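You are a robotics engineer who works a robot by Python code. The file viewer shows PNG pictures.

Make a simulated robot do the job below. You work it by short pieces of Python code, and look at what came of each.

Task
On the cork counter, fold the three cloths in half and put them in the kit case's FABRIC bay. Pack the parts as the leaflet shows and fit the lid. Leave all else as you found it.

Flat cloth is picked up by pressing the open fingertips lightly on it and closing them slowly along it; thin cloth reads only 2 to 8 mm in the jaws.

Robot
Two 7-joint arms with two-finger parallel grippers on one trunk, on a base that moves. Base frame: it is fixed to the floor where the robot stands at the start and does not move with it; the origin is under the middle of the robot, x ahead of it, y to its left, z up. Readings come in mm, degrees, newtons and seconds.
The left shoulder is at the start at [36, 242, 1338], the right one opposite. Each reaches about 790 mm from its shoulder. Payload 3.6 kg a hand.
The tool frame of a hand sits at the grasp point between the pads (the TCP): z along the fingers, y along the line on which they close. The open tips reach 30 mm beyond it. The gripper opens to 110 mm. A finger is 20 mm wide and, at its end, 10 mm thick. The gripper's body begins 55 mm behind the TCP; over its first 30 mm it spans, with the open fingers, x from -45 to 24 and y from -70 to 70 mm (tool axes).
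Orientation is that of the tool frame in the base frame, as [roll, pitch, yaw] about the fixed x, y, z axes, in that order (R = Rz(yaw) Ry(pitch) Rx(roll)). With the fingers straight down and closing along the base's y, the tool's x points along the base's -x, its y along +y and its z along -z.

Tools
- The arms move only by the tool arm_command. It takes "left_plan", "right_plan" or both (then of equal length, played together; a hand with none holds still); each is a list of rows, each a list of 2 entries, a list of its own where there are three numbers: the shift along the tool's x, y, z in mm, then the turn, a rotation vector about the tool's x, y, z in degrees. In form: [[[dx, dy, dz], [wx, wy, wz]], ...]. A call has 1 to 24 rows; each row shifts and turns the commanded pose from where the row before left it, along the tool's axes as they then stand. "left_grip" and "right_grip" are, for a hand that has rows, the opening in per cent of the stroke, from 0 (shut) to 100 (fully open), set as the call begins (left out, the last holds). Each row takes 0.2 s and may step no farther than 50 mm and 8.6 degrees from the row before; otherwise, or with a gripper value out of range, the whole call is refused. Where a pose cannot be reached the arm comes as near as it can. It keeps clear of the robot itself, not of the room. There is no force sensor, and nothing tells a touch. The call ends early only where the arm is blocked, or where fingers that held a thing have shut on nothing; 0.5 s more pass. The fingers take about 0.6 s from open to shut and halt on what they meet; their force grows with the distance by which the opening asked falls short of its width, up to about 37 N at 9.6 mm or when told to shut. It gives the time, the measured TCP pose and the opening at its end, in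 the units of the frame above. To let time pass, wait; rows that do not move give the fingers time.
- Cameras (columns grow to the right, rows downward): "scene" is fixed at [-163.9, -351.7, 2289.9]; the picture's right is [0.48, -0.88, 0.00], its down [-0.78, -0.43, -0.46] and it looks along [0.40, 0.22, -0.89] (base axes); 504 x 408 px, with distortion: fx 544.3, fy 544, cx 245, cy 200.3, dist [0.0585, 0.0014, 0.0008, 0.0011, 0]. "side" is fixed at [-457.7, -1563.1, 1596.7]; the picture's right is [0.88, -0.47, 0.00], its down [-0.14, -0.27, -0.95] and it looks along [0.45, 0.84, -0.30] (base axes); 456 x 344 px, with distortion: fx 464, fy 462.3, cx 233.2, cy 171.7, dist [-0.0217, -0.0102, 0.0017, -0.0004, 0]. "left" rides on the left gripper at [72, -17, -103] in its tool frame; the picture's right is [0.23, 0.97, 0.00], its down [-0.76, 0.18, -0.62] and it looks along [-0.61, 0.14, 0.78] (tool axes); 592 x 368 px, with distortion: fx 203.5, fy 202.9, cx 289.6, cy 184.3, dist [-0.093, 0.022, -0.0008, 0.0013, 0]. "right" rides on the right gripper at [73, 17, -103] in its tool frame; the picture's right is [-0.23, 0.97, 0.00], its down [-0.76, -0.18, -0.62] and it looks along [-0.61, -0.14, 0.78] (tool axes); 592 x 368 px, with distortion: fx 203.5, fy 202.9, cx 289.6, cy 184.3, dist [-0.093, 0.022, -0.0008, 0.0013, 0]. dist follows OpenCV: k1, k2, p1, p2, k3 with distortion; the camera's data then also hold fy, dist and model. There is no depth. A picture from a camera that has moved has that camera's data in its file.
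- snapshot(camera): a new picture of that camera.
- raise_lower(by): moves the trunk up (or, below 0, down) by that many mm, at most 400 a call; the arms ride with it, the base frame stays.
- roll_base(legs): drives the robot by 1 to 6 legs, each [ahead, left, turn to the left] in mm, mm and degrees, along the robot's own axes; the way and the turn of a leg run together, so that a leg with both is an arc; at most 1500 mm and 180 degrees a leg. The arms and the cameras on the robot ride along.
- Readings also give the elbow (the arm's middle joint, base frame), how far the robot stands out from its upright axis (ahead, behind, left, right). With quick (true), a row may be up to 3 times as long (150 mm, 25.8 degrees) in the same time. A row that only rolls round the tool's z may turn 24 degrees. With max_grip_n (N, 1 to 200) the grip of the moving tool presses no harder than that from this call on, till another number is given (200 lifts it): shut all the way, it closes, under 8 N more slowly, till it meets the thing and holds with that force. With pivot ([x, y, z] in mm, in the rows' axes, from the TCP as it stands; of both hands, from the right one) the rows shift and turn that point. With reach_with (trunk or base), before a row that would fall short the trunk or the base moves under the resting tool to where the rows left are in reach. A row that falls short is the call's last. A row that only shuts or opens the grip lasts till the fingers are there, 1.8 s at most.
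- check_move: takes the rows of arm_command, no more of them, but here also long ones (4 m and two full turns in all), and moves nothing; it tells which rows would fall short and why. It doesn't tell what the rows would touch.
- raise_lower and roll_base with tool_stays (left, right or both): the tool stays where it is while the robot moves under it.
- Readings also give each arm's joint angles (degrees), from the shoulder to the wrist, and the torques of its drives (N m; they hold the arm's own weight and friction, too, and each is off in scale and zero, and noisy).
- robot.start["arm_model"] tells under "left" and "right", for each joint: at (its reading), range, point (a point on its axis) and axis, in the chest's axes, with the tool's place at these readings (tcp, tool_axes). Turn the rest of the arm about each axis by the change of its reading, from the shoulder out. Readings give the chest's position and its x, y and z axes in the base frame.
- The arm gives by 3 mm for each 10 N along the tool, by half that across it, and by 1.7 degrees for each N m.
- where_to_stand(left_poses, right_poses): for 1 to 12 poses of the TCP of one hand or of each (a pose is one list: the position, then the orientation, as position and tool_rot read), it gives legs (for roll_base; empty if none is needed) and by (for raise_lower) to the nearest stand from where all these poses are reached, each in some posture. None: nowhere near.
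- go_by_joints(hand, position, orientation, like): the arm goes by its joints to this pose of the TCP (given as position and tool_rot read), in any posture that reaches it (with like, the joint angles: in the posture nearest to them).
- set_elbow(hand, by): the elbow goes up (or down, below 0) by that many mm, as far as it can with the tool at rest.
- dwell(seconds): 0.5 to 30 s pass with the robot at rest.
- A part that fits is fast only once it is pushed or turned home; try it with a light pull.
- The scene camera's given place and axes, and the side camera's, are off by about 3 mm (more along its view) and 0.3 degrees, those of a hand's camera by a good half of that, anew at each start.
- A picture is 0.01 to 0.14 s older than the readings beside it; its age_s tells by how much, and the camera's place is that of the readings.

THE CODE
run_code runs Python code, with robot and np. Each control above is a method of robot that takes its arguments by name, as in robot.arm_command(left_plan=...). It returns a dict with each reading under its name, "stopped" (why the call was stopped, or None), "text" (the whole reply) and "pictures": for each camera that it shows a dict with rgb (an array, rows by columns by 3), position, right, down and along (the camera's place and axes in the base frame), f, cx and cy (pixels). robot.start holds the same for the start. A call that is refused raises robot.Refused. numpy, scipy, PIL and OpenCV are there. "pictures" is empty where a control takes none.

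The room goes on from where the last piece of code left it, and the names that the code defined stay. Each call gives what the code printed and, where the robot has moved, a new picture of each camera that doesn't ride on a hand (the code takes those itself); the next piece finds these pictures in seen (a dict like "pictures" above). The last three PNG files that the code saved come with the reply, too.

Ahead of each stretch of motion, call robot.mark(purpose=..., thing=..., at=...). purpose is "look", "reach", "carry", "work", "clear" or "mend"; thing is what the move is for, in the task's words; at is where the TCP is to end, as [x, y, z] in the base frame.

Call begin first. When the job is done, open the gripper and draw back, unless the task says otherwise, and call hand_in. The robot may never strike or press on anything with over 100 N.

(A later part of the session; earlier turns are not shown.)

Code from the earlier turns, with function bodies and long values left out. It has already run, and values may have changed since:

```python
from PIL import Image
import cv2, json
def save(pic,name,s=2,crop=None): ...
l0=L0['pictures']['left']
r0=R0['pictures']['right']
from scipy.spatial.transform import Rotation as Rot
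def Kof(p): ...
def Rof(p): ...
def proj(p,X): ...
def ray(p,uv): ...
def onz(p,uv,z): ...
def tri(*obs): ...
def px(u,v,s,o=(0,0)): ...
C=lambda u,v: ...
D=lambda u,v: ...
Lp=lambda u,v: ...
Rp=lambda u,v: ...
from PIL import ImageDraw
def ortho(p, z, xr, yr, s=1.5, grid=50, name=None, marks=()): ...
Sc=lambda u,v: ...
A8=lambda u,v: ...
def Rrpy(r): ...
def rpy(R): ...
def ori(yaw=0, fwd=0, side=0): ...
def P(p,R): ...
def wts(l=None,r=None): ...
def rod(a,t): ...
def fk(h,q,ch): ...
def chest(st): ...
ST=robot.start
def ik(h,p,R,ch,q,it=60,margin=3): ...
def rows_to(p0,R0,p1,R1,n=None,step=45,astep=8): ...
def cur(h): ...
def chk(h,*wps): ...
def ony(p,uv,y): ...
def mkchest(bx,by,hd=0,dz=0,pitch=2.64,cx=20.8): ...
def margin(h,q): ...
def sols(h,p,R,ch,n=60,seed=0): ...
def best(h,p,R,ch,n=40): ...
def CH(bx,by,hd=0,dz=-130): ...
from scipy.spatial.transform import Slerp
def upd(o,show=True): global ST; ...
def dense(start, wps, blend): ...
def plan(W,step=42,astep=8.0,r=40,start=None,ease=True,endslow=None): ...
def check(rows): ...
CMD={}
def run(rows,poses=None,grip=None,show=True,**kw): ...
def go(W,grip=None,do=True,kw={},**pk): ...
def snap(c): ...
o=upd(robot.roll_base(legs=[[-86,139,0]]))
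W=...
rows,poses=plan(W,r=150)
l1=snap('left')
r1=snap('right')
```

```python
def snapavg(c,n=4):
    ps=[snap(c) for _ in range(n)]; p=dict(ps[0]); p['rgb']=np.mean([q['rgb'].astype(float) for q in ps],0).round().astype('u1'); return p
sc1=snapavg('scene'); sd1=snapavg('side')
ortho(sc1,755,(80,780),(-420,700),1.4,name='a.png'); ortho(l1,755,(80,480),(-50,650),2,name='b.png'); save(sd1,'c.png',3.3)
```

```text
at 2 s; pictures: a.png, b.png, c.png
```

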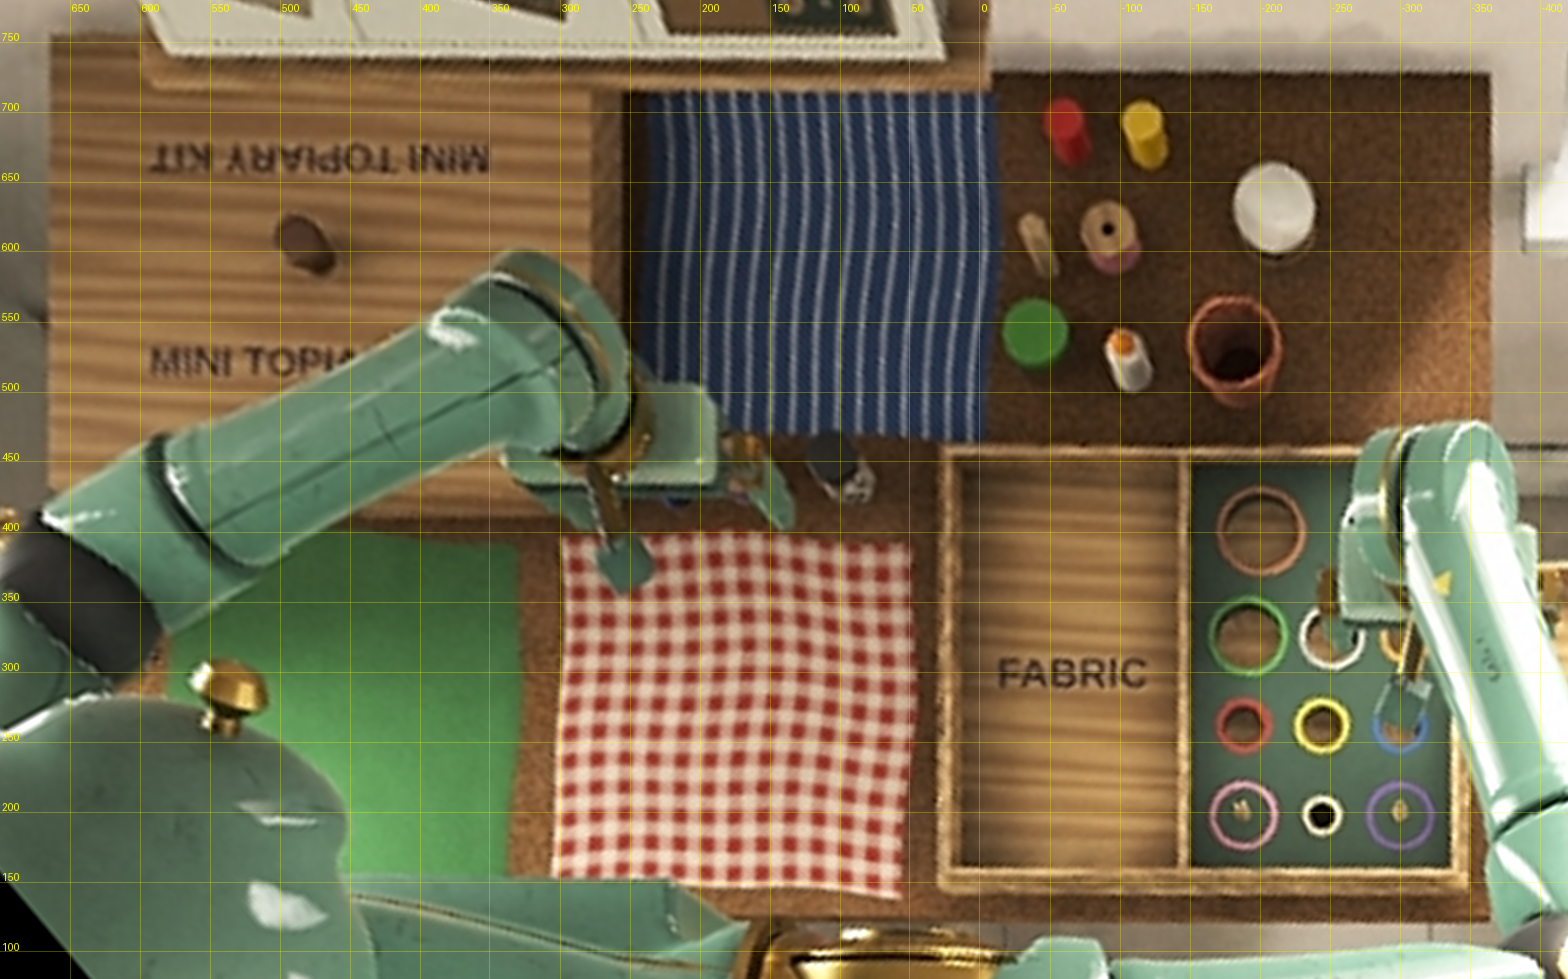

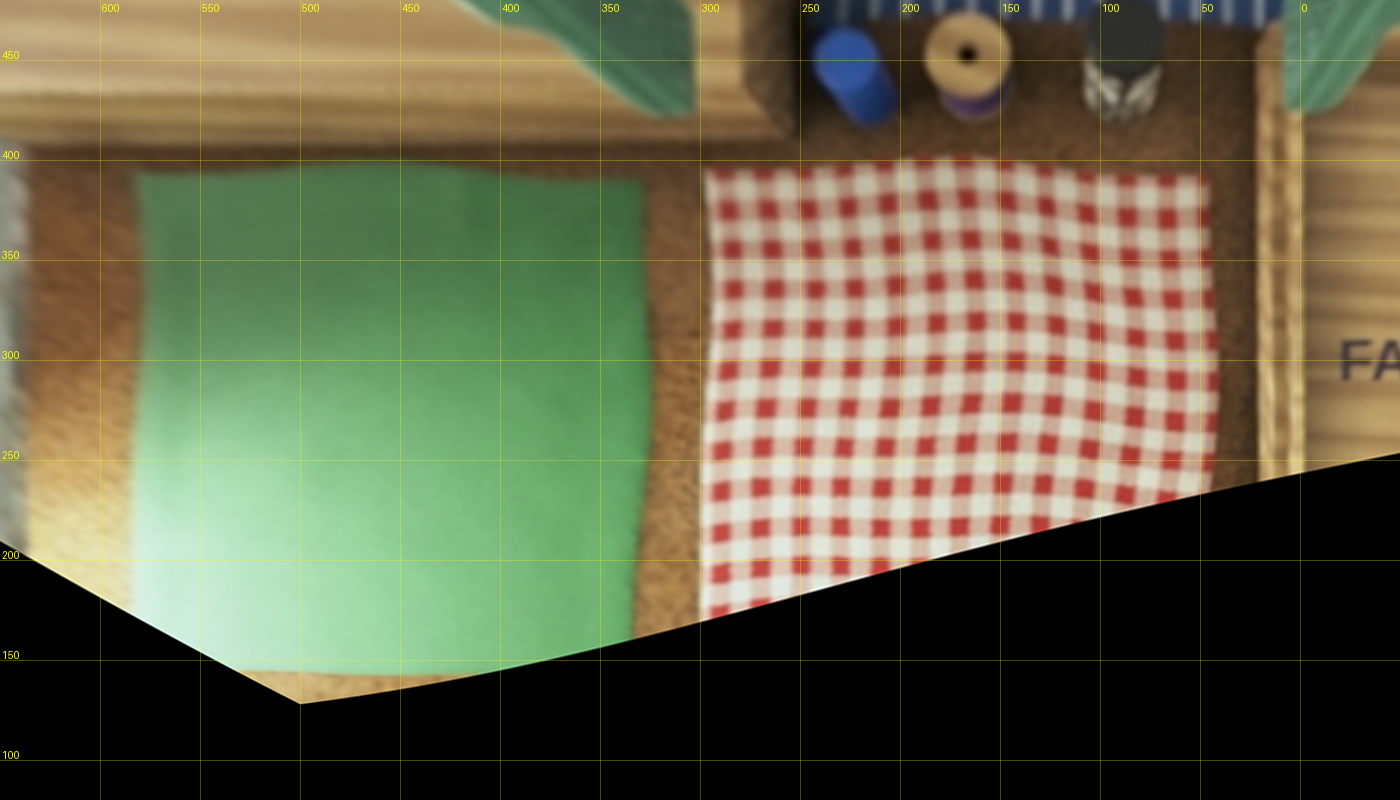

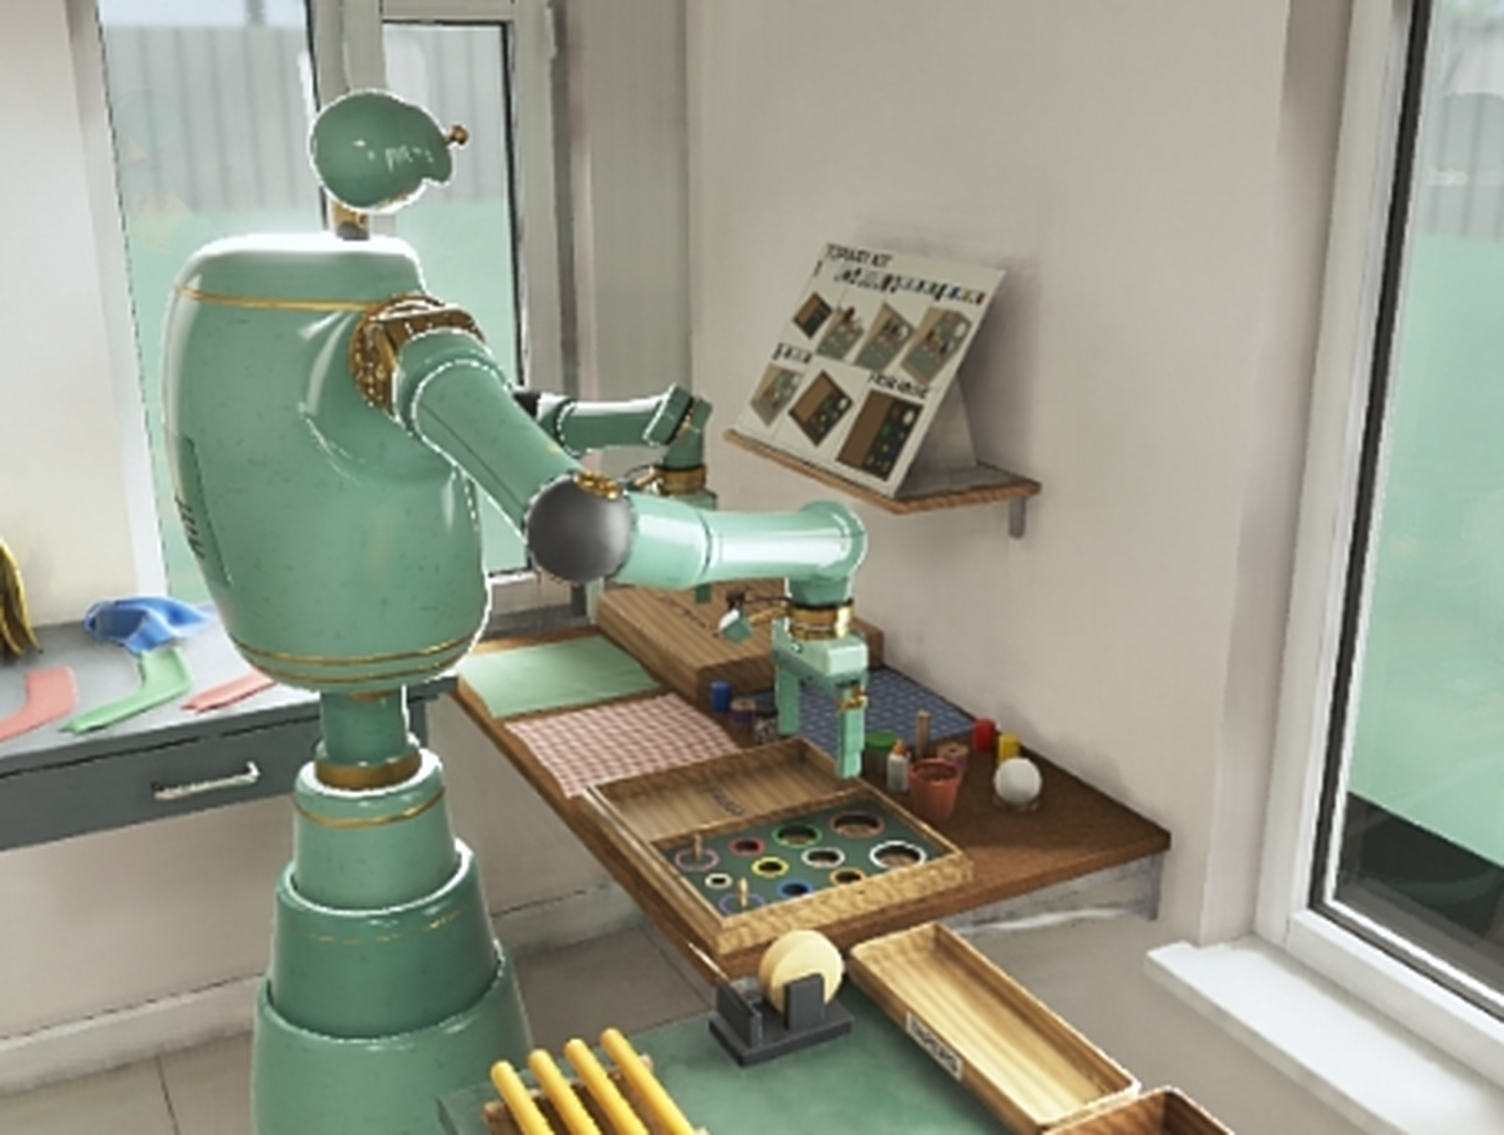

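```python
robot.mark(purpose='reach',thing='checked cloth',at=[196,173,785])
W={'left':[((250,160,1010),ori()),((196,173,1010),ori())],'right':[((330,-120,1010),ori(100)),((346,170,1010),ori(179.5))]}
go(W,grip={'left':50,'right':50},r=150)
o=upd(robot.raise_lower(by=-130)); print(o['chest axes'],o['stands out'])
l2=snap('left'); r2=snap('right'); save(l2,'a.png',2.5); save(r2,'b.png',2.5)
```

```text
check 24 rows: every row is in reach
t 7.2 stopped: None base [-81.3, 135.1, -0.2] chest [-67.8, 134.4, 1338.7]
  left [196.7, 172.1, 1009.5] [179.9, 0.1, 179.9] gap 50.2 q [55, 20, -82, 121, 102, -128, 140] el [192, 458, 1155]
  right [345.7, 169.4, 1010.5] [179.8, 0.1, -0.3] gap 50.0 q [75, 4, -92, 79, -138, 101, 45] el [249, -100, 1241]
t 9.3 stopped: None base [-81.4, 135.2, -0.2] chest [-39.4, 134.8, 1209.7]
  left [195.6, 172.3, 880.2] [-179.9, 0.0, 179.8] gap 50.2 q [87, 17, -110, 126, 96, -93, 141] el [280, 440, 1141]
  right [344.8, 169.8, 881.7] [179.9, 0.0, -0.5] gap 50.0 q [85, 5, -100, 86, -130, 94, 56] el [285, -106, 1135]
[[0.9919, 0.0001, -0.1274], [-0.0001, 1.0, -0.0001], [0.1274, 0.0001, 0.9919]] [530.0, 330.0, 370.0, 310.0]
at 9 s; pictures: scene, side, a.png, b.png
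```

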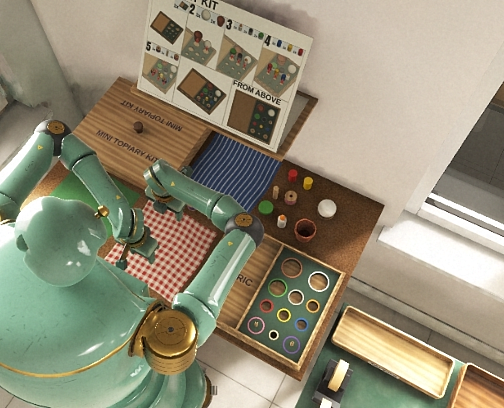

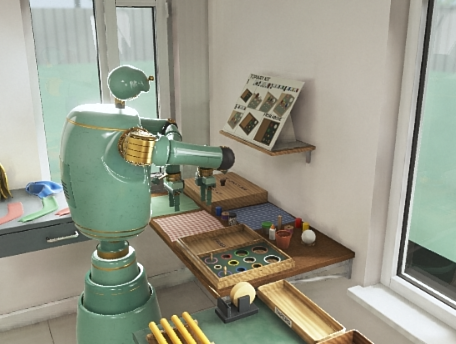

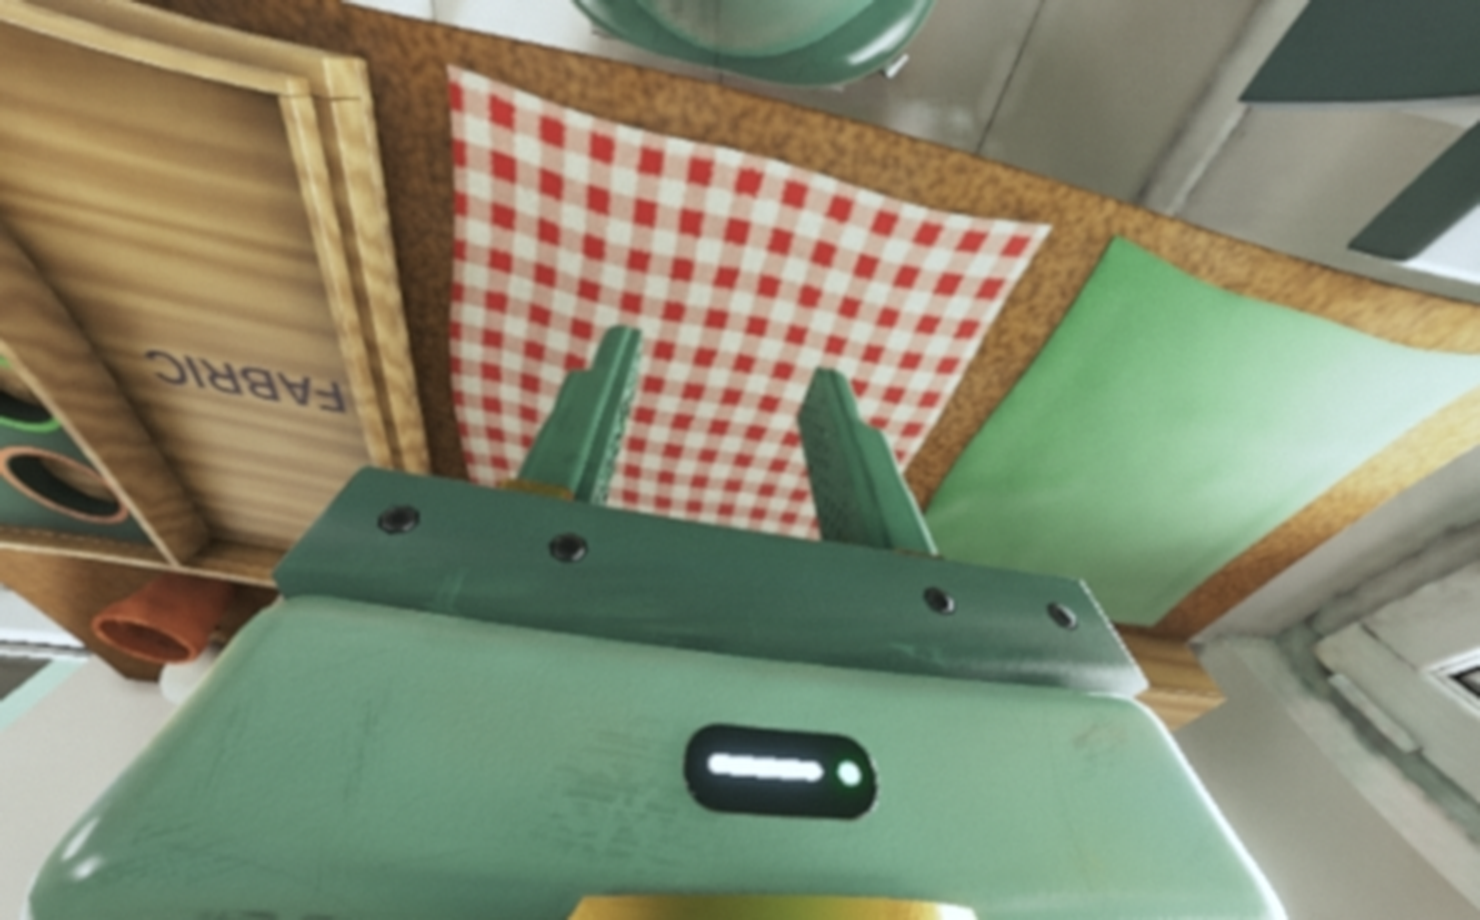

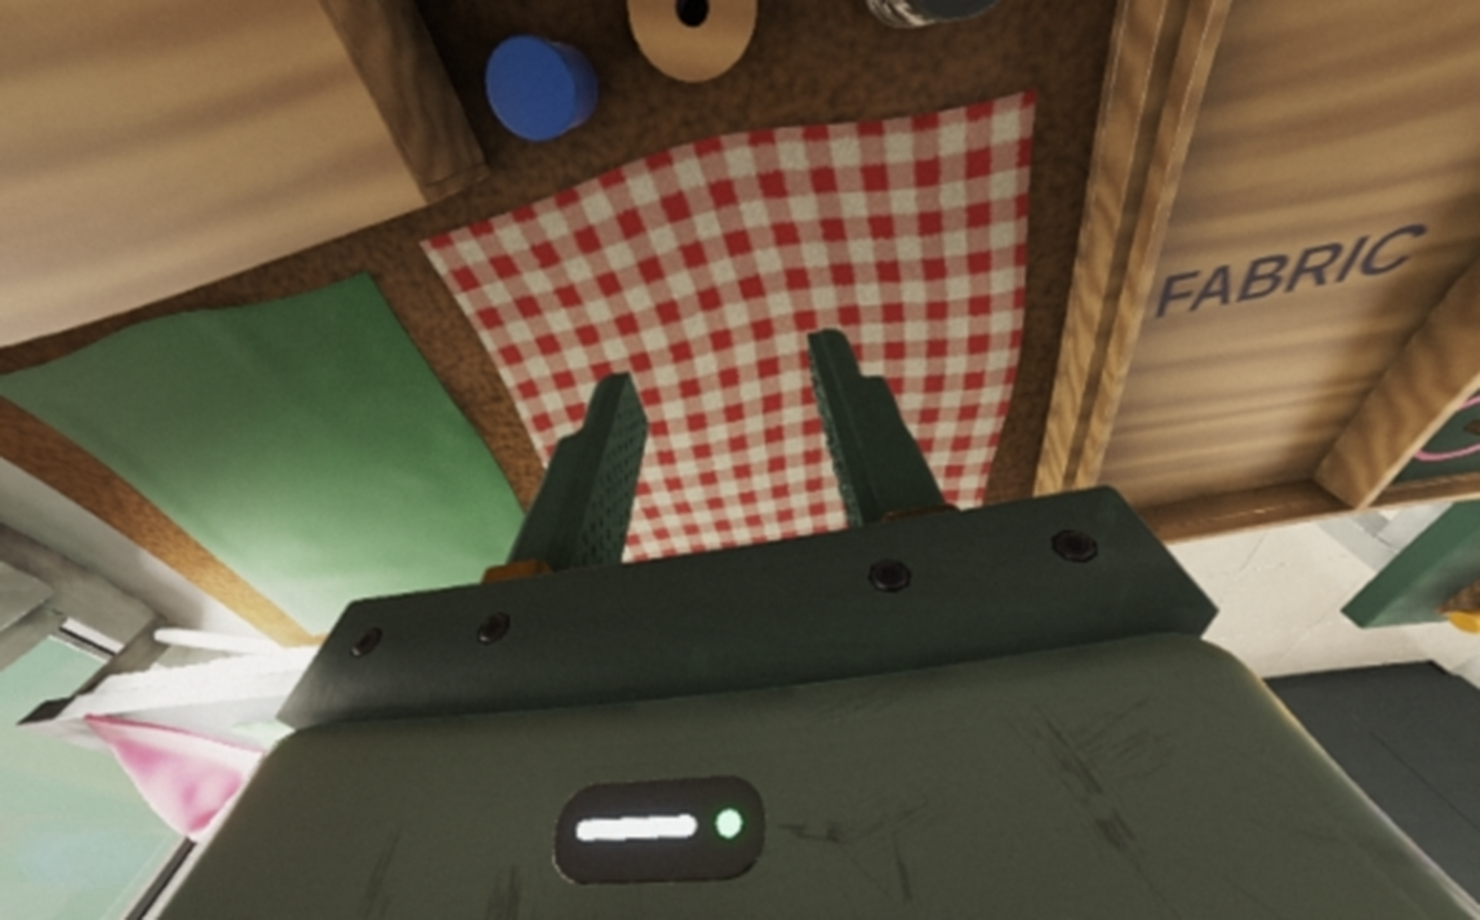

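```python
H=lambda p,u,v:(p,px(u,v,2.5))
print(tri(H(r2,421,243),H(l1,919,354),H(l0,1132,292)))
print(tri(H(r2,1035,90),H(l1,596,274),H(l0,820,193)))
def ncc_z(p,q,xr,yr,zs):
    out=[]
    for z in zs:
        a=np.array(ortho(p,z,xr,yr,2,0)).astype('f4')[...,1]; b=np.array(ortho(q,z,xr,yr,2,0)).astype('f4')[...,1]
        a-=cv2.GaussianBlur(a,(0,0),15); b-=cv2.GaussianBlur(b,(0,0),15)
        m=14; r=cv2.matchTemplate(a,b[m:-m,m:-m],cv2.TM_CCOEFF_NORMED); _,mx,_,loc=cv2.minMaxLoc(r)
        out.append((z,round(mx,3),(-(loc[1]-m)/2,-(loc[0]-m)/2)))
    return out
print(ncc_z(r2,sc1,(315,410),(40,230),range(748,762,1)))
print(ncc_z(l2,sc1,(150,225),(40,310),range(748,762,1)))
print(ncc_z(l1,sc1,(260,400),(50,230),range(746,762,1)))
a=ortho(l2,754,(110,420),(-30,350),2.2); b=ortho(r2,754,(110,420),(-30,350),2.2)
Image.fromarray(np.hstack([np.array(a),np.array(b)])).save('a.png')
```

```text
(array([392.9, 298.2, 755.3]), array([-0.4,  0.8, -0.2, -0.5, -1.1,  0.7]))
(array([389.5,  44.5, 768. ]), array([-1.9,  1.8, -3.8,  2. , -1.3,  1.4]))
[(748, 0.558, (-6.5, 7.0)), (749, 0.553, (-6.0, 7.0)), (750, 0.588, (-5.5, -7.0)), (751, 0.633, (-5.0, -7.0)), (752, 0.679, (-4.5, -7.0)), (753, 0.722, (-4.0, -7.0)), (754, 0.764, (-3.0, -7.0)), (755, 0.803, (-2.5, -7.0)), (756, 0.837, (-2.0, -7.0)), (757, 0.865, (-1.5, -7.0)), (758, 0.887, (-1.0, -7.0)), (759, 0.902, (-0.5, -7.0)), (760, 0.915, (0.5, -6.5)), (761, 0.929, (1.0, -6.0))]
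[(748, 0.83, (1.5, -4.5)), (749, 0.851, (1.5, -4.0)), (750, 0.869, (1.5, -4.0)), (751, 0.889, (1.0, -3.5)), (752, 0.905, (1.0, -3.0)), (753, 0.921, (1.0, -3.0)), (754, 0.931, (1.0, -2.5)), (755, 0.938, (1.0, -2.5)), (756, 0.938, (1.0, -2.0)), (757, 0.936, (1.0, -2.0)), (758, 0.926, (1.0, -1.5)), (759, 0.915, (0.5, -1.5)), (760, 0.897, (0.5, -1.5)), (761, 0.876, (0.5, -1.0))]
[(746, 0.939, (-1.0, -6.0)), (747, 0.945, (-1.0, -5.5)), (748, 0.951, (-0.5, -5.5)), (749, 0.958, (-0.5, -5.0)), (750, 0.963, (-0.5, -5.0)), (751, 0.967, (-0.5, -4.5)), (752, 0.97, (0.0, -4.5)), (753, 0.974, (0.0, -4.0)), (754, 0.977, (0.0, -4.0)), (755, 0.978, (0.0, -3.5)), (756, 0.978, (0.5, -3.5)), (757, 0.979, (0.5, -3.0)), (758, 0.978, (0.5, -3.0)), (759, 0.976, (0.5, -2.5)), (760, 0.971, (1.0, -2.5)), (761, 0.969, (1.0, -2.0))]
at 9 s; pictures: a.png
```

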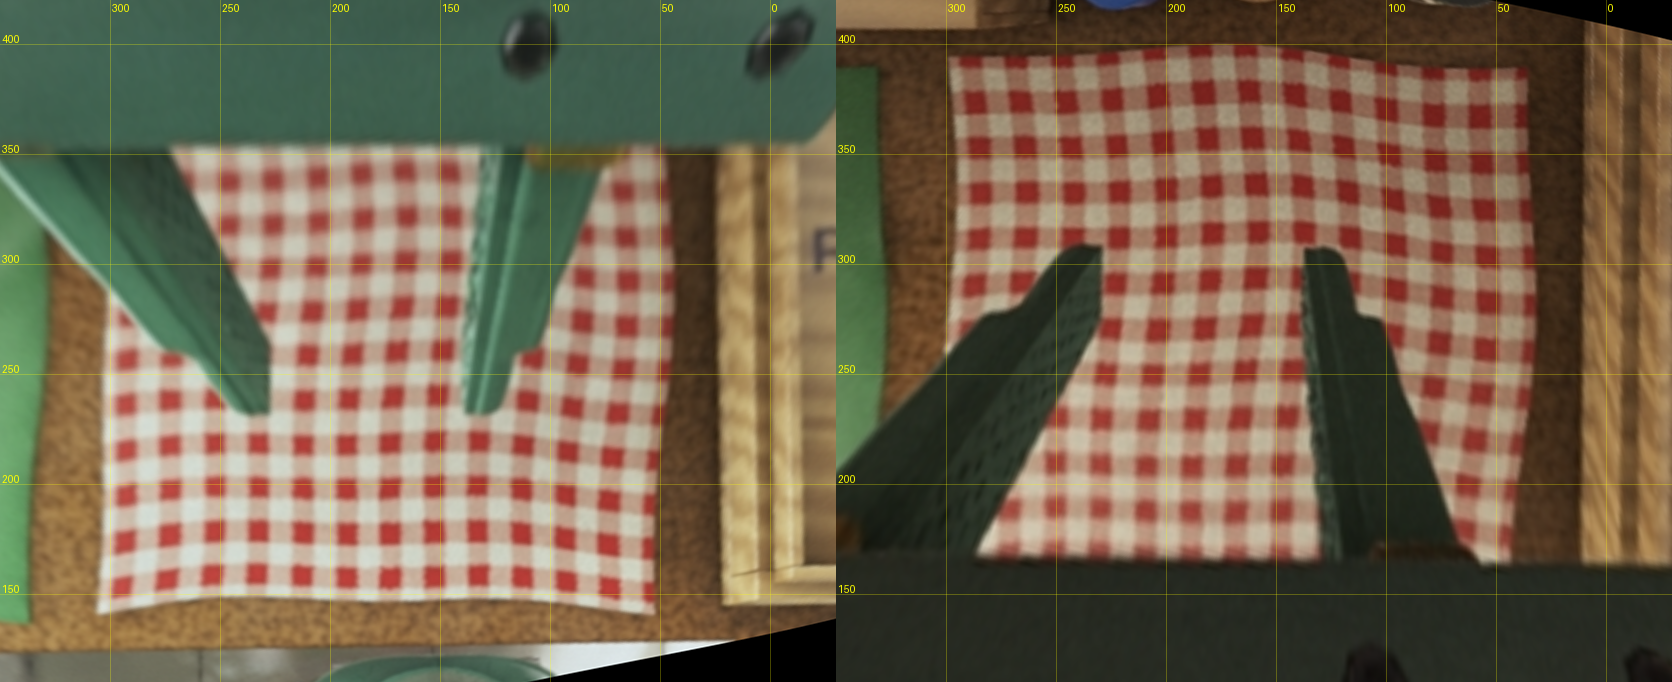

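```python
def overlay(p,pts,s=8,crop=None,col=(255,0,255),lines=()):
    crop=crop or (0,0,p['rgb'].shape[1],p['rgb'].shape[0])
    a=p['rgb'][crop[1]:crop[3],crop[0]:crop[2]]; I=Image.fromarray(a).resize((int(a.shape[1]*s),int(a.shape[0]*s)),Image.BICUBIC); d=ImageDraw.Draw(I)
    T=lambda X:(proj(p,X)-crop[:2]+.5)*s-.5
    if len(pts):
        for u,v in T(pts): d.line([(u-4,v),(u+4,v)],fill=col); d.line([(u,v-4),(u,v+4)],fill=col)
    for L in lines: d.line([tuple(x) for x in T(L)],fill=col)
    return I
def tips(h,g,st=None):
    st=st or ST; p=np.array(st[h+'_position']);R=Rrpy(st[h+'_tool_rot'])
    return np.array([p+R@np.array([x,s*(g/2),30]) for s in(-1,1) for x in (-10,10)])
A=[overlay(l2,tips('left',50),6,(190,110,400,200)),overlay(r2,tips('right',50),6,(190,110,400,200))]
B=[overlay(l0,tips('left',110,robot.start),6,(190,110,400,200)),overlay(r0,tips('right',110,robot.start),6,(190,110,400,200))]
Image.fromarray(np.vstack([np.array(A[0]),np.array(B[0])])).save('a.png');Image.fromarray(np.vstack([np.array(A[1]),np.array(B[1])])).save('b.png')
```

```text
at 9 s; pictures: a.png, b.png
```

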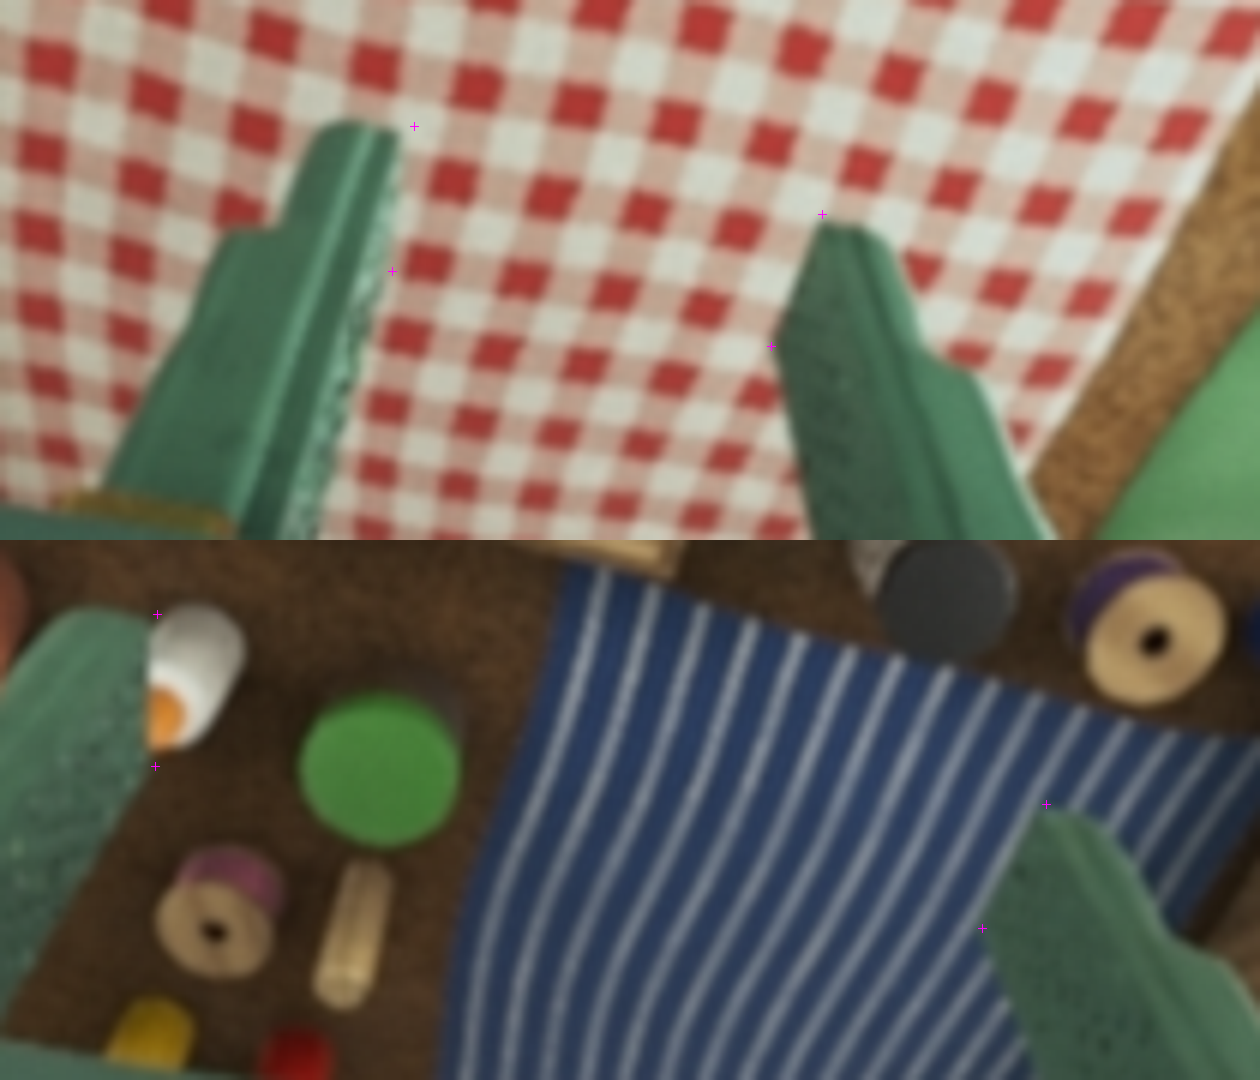

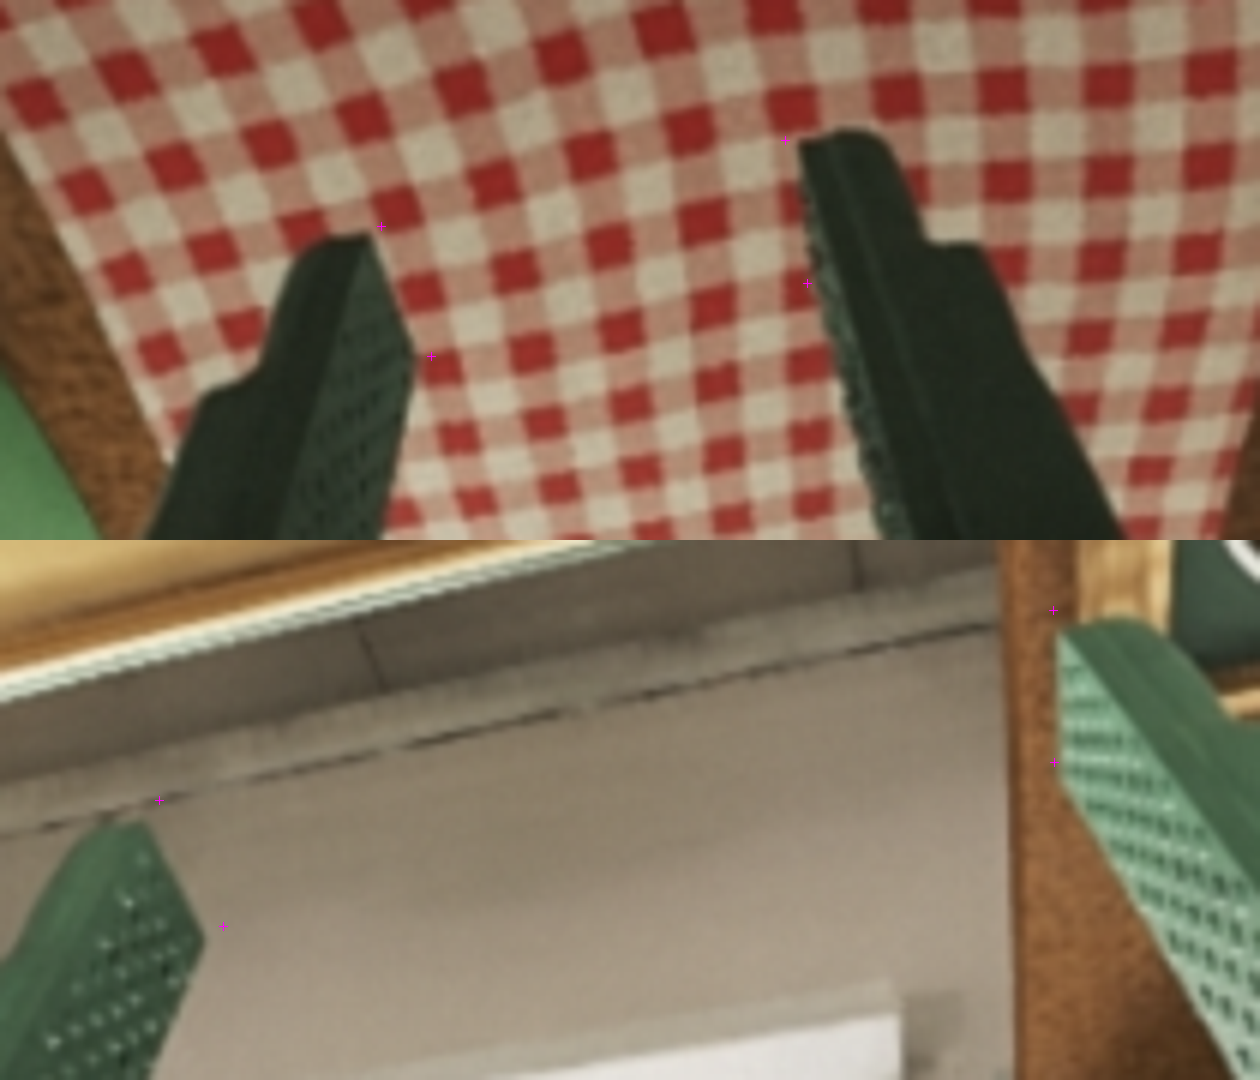

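```python
go({'left':[((197,175.5,791),ori())],'right':[((346,167,797),ori(180))]},endslow=[.5,.25])
l3=snap('left'); r3=snap('right')
print(ncc_z(r3,r2,(365,405),(80,260),range(757,768,1)))
print(ncc_z(l3,l2,(138,180),(90,260),range(750,762,1)))
print(ST['left_joint torques'],ST['right_joint torques'])
a=ortho(l3,756,(110,420),(-30,350),2.2); b=ortho(r3,763,(110,420),(-30,350),2.2)
Image.fromarray(np.hstack([np.array(a),np.array(b)])).save('a.png')
```

```text
check 4 rows: every row is in reach
t 10.6 stopped: None base [-81.3, 135.2, -0.2] chest [-38.5, 134.6, 1209.4]
  left [198.0, 176.5, 790.3] [-180.0, -0.1, -179.8] gap 50.2 q [75, 17, -115, 115, 82, -87, 134] el [259, 442, 1079]
  right [346.9, 167.0, 796.2] [-179.9, -0.3, 0.0] gap 50.0 q [76, 3, -103, 77, -134, 85, 55] el [269, -95, 1085]
[(757, 0.928, (-0.5, 1.0)), (758, 0.939, (-0.5, 1.0)), (759, 0.948, (-0.5, 1.0)), (760, 0.955, (-0.5, 1.0)), (761, 0.961, (-0.5, 0.5)), (762, 0.972, (0.0, 0.5)), (763, 0.981, (0.0, 0.5)), (764, 0.986, (0.0, 0.5)), (765, 0.989, (0.0, 0.5)), (766, 0.988, (0.0, 0.5)), (767, 0.989, (0.5, 0.0))]
[(750, 0.97, (1.0, 0.5)), (751, 0.975, (1.0, 0.5)), (752, 0.979, (1.0, 0.5)), (753, 0.981, (1.0, 0.5)), (754, 0.982, (1.0, 0.5)), (755, 0.986, (0.5, 0.5)), (756, 0.989, (0.5, 0.5)), (757, 0.989, (0.5, 0.5)), (758, 0.988, (0.5, 0.5)), (759, 0.983, (0.5, 0.5)), (760, 0.977, (0.5, 0.5)), (761, 0.967, (0.0, 0.5))]
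[10.96, -0.73, 4.41, 1.99, 0.08, 0.12, 0.01] [14.24, -2.48, 6.19, 1.19, -0.08, -0.02, 0.01]
at 11 s; pictures: scene, side, a.png
```

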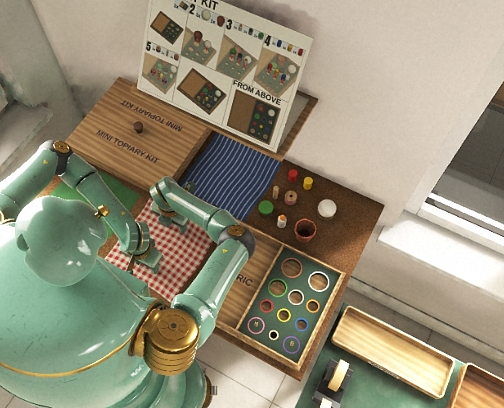

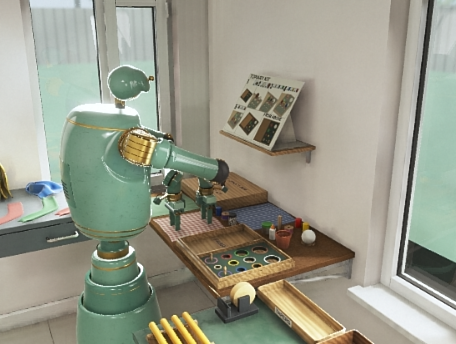

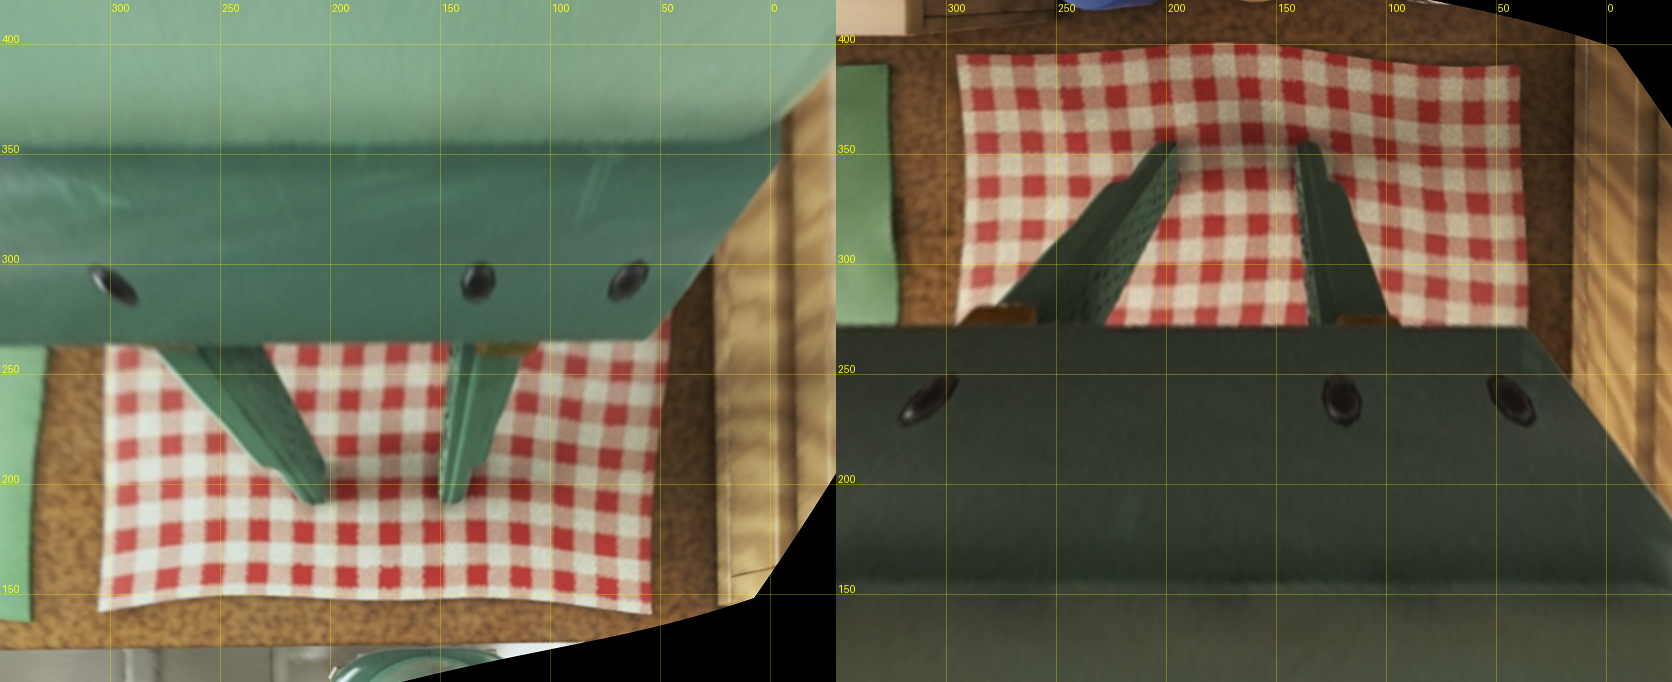

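```python
def force(h,a,b):
    p,R,pts,axs=fk(h,b[h+'_joint angles'],chest(b)); J=np.cross(axs,(p-pts)/1000)
    dt=np.array(b[h+'_joint torques'])-np.array(a[h+'_joint torques'])
    return -np.linalg.lstsq(J,dt,rcond=None)[0].round(1)
def nudge(D,n=2,grip=None,extra=0,show=True,**kw):
    rows={h:[[(cur(h)[1].T@np.array(d,float)/n).tolist(),[0,0,0]] for _ in range(n)]+[[[0,0,0],[0,0,0]]]*extra for h,d in D.items()}
    a=ST; o=run(rows,None,grip,show=False,**kw)
    if show:
        for h in D: print(h,'moved',(np.array(o[h+'_position'])-a[h+'_position']).round(1),'at',o[h+'_position'],o[h+'_tool_rot'],'gap',o[h+'_finger_gap'],'dF',force(h,a,o))
    return o
robot.mark(purpose='work',thing='checked cloth',at=[197,176,785])
A0=ST
o=nudge({'left':(0,0,-6),'right':(0,-.5,-6)})
```

```text
left moved [ 0.  -0.5 -0.5] at [198.0, 176.0, 789.8] [179.5, 0.2, -179.8] gap 50.4 dF [ 1.   3.6 15.3]
right moved [ 0.3  0.  -2.2] at [347.2, 167.0, 794.0] [179.9, -0.5, 0.0] gap 50.0 dF [-0.2 -1.8 13. ]
at 11 s; pictures: scene, side
```

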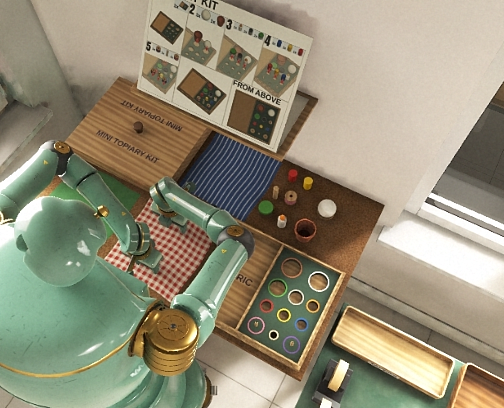

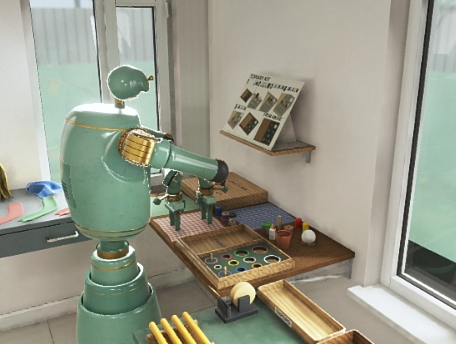

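```python
o=nudge({'left':(0,0,2.2),'right':(0,0,1.2)},n=1,grip={'left':30,'right':30},max_grip_n=30)
print(force('left',A0,ST),force('right',A0,ST),ST['time'])
def both(name='a.png',crop=(120,20,470,230),s=3):
    l=snap('left');r=snap('right')
    a=np.vstack([p['rgb'][crop[1]:crop[3],crop[0]:crop[2]] for p in (l,r)]); save(a,name,s); return l,r
l4,r4=both()
```

```text
left moved [-0.1  0.2  0. ] at [197.9, 176.2, 789.8] [179.5, 0.3, -179.9] gap 30.2 dF [ 0.2 -0.4 -5.7]
right moved [-0.1 -1.1  0.1] at [347.1, 165.9, 794.1] [179.9, -0.2, -0.1] gap 28.3 dF [ 0.5  0.1 -6.4]
[1.3 3.1 9.6] [ 0.4 -1.7  6.5] 12.4
at 12 s; pictures: scene, side, a.png
```

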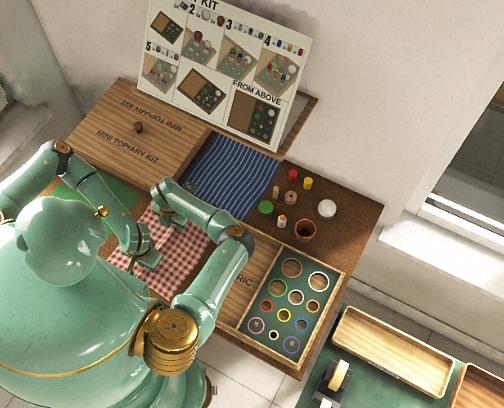

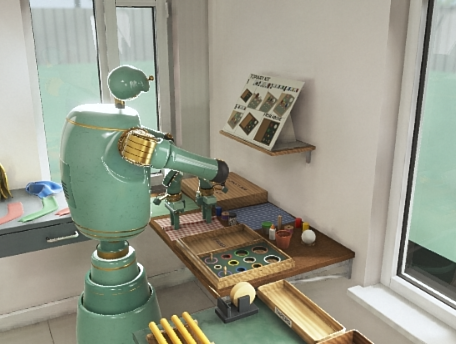

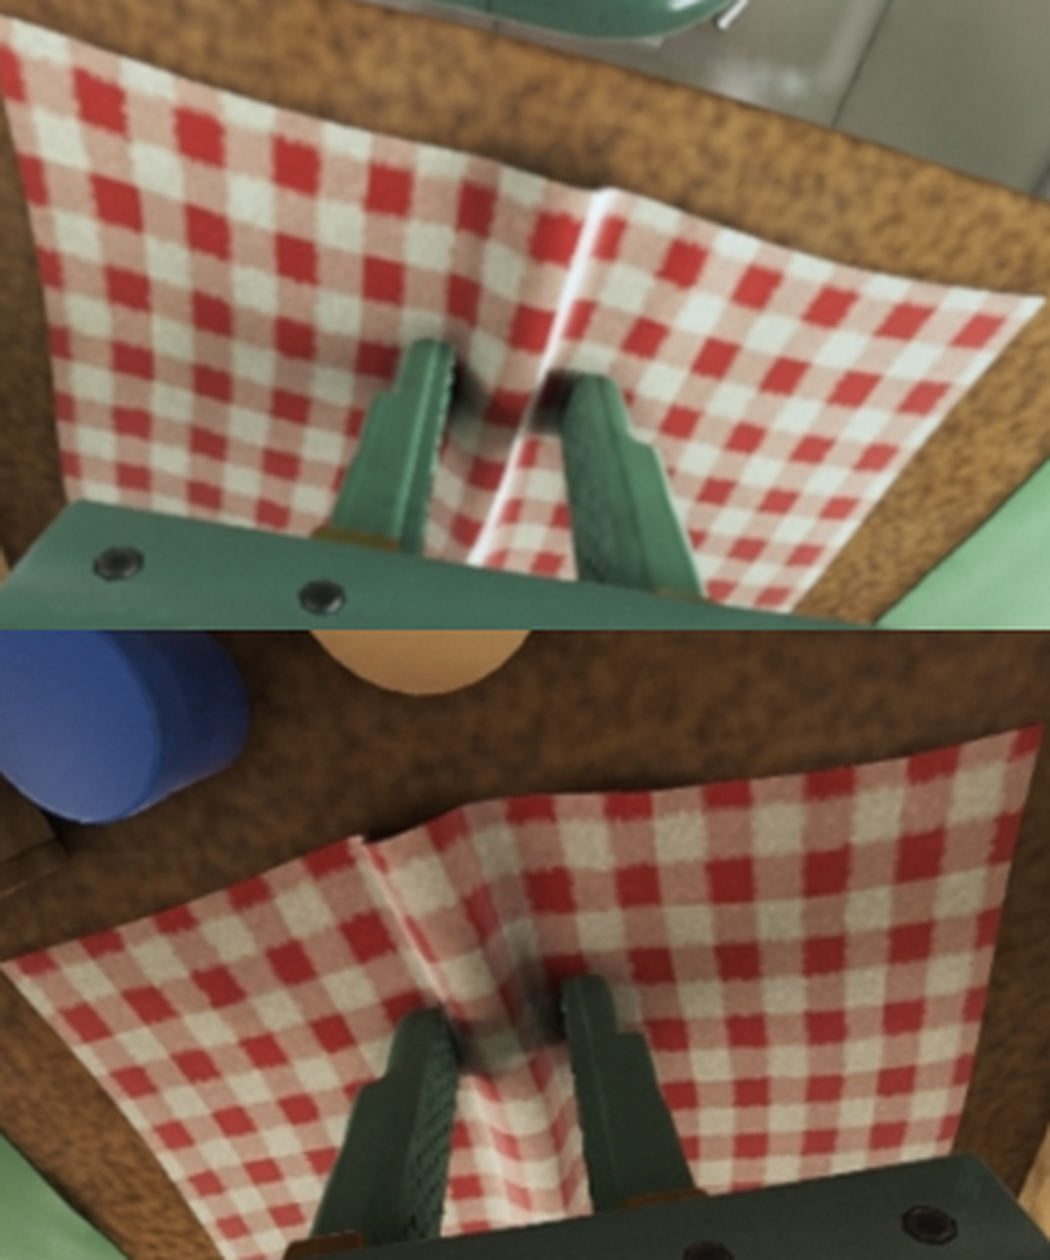

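```python
o=nudge({'left':(0,0,0.8),'right':(0,0,0)},n=1,grip={'left':0,'right':0},extra=3,max_grip_n=30)
print(force('left',A0,ST),force('right',A0,ST),ST['time'])
l4,r4=both()
```

```text
left moved [ 0.3 -0.2  0.1] at [198.2, 176.0, 789.9] [179.7, -0.1, -179.8] gap 9.0 dF [-0.  -0.4 -2.6]
right moved [0.2 0.1 0.1] at [347.3, 166.0, 794.2] [179.9, 0.0, 0.2] gap 8.8 dF [-1.9  0.4 -0. ]
[1.3 2.7 7. ] [-1.5 -1.4  6.5] 14.6
at 15 s; pictures: scene, side, a.png
```

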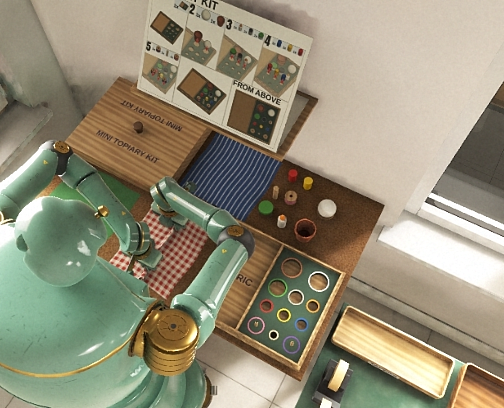

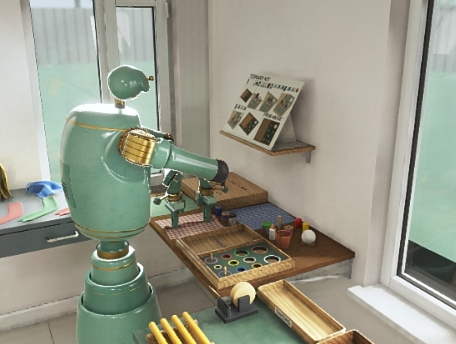

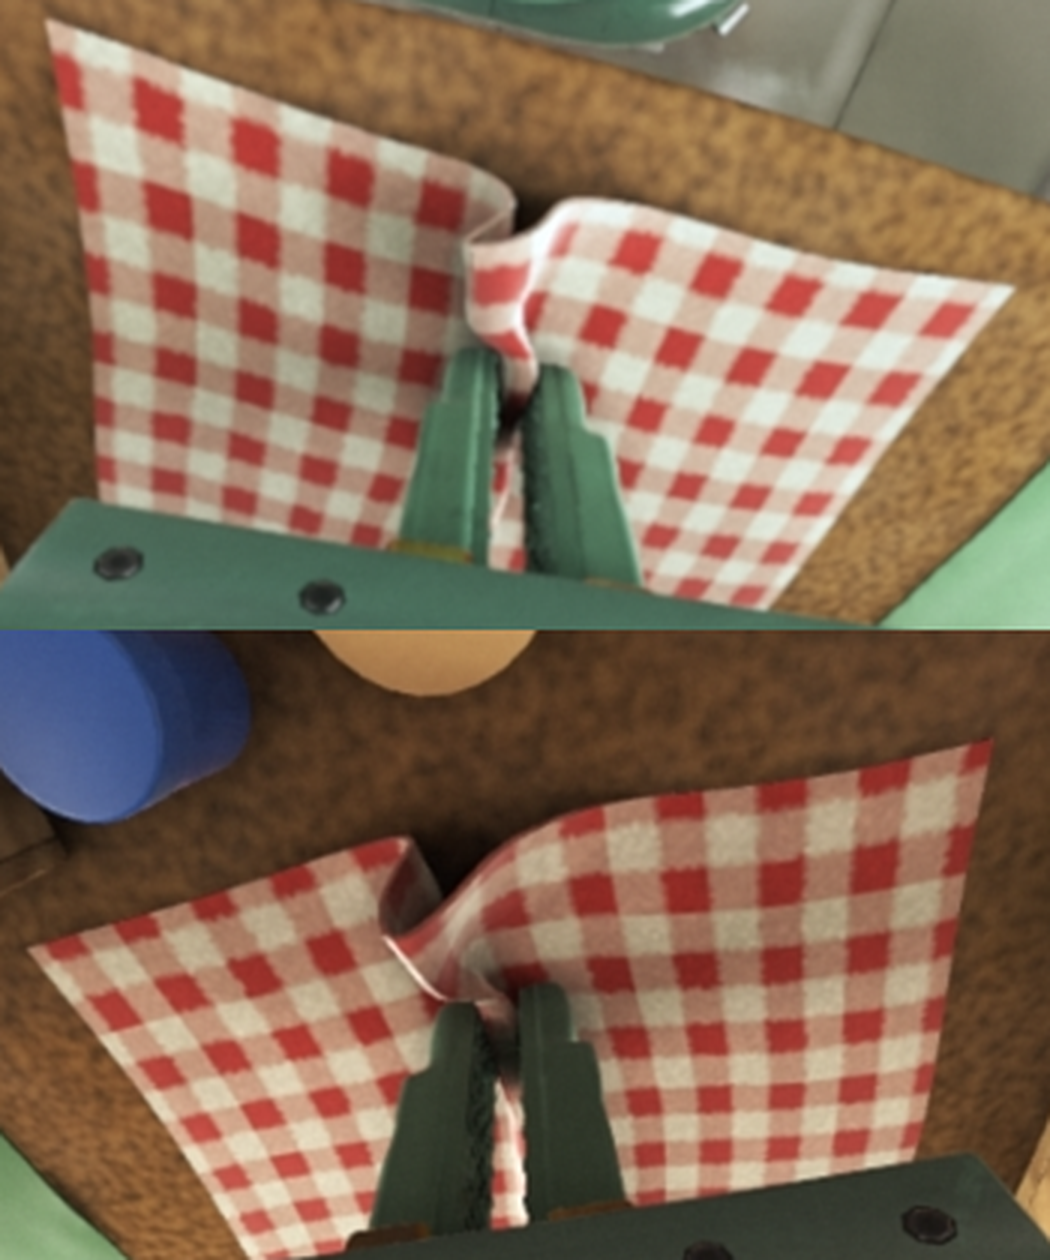

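```python
robot.mark(purpose='work',thing='checked cloth',at=[222,176,935])
go({'left':[((198,176,890),ori()),((222,172,937),ori())],'right':[((347.3,166,894),ori(180)),((371.3,162,941),ori(180))]},step=25)
l5,r5=both(crop=(100,0,500,240))
s=snapavg('side'); save(s,'b.png',8,(140,140,300,290))
ortho(sc1,787,(120,480),(-370,50),3.5,name='c.png',grid=20)
```

```text
check 7 rows: every row is in reach
t 17.1 stopped: None base [-81.3, 135.2, -0.2] chest [-38.2, 134.6, 1208.2]
  left [221.6, 172.7, 934.5] [-179.9, 0.1, 179.9] gap 8.6 q [95, 18, -105, 126, 107, -95, 137] el [285, 449, 1185]
  right [370.8, 161.3, 937.9] [-179.6, 0.0, 0.1] gap 8.4 q [92, 7, -97, 86, -125, 98, 50] el [292, -116, 1172]
at 18 s; pictures: scene, side, a.png, b.png, c.png
```

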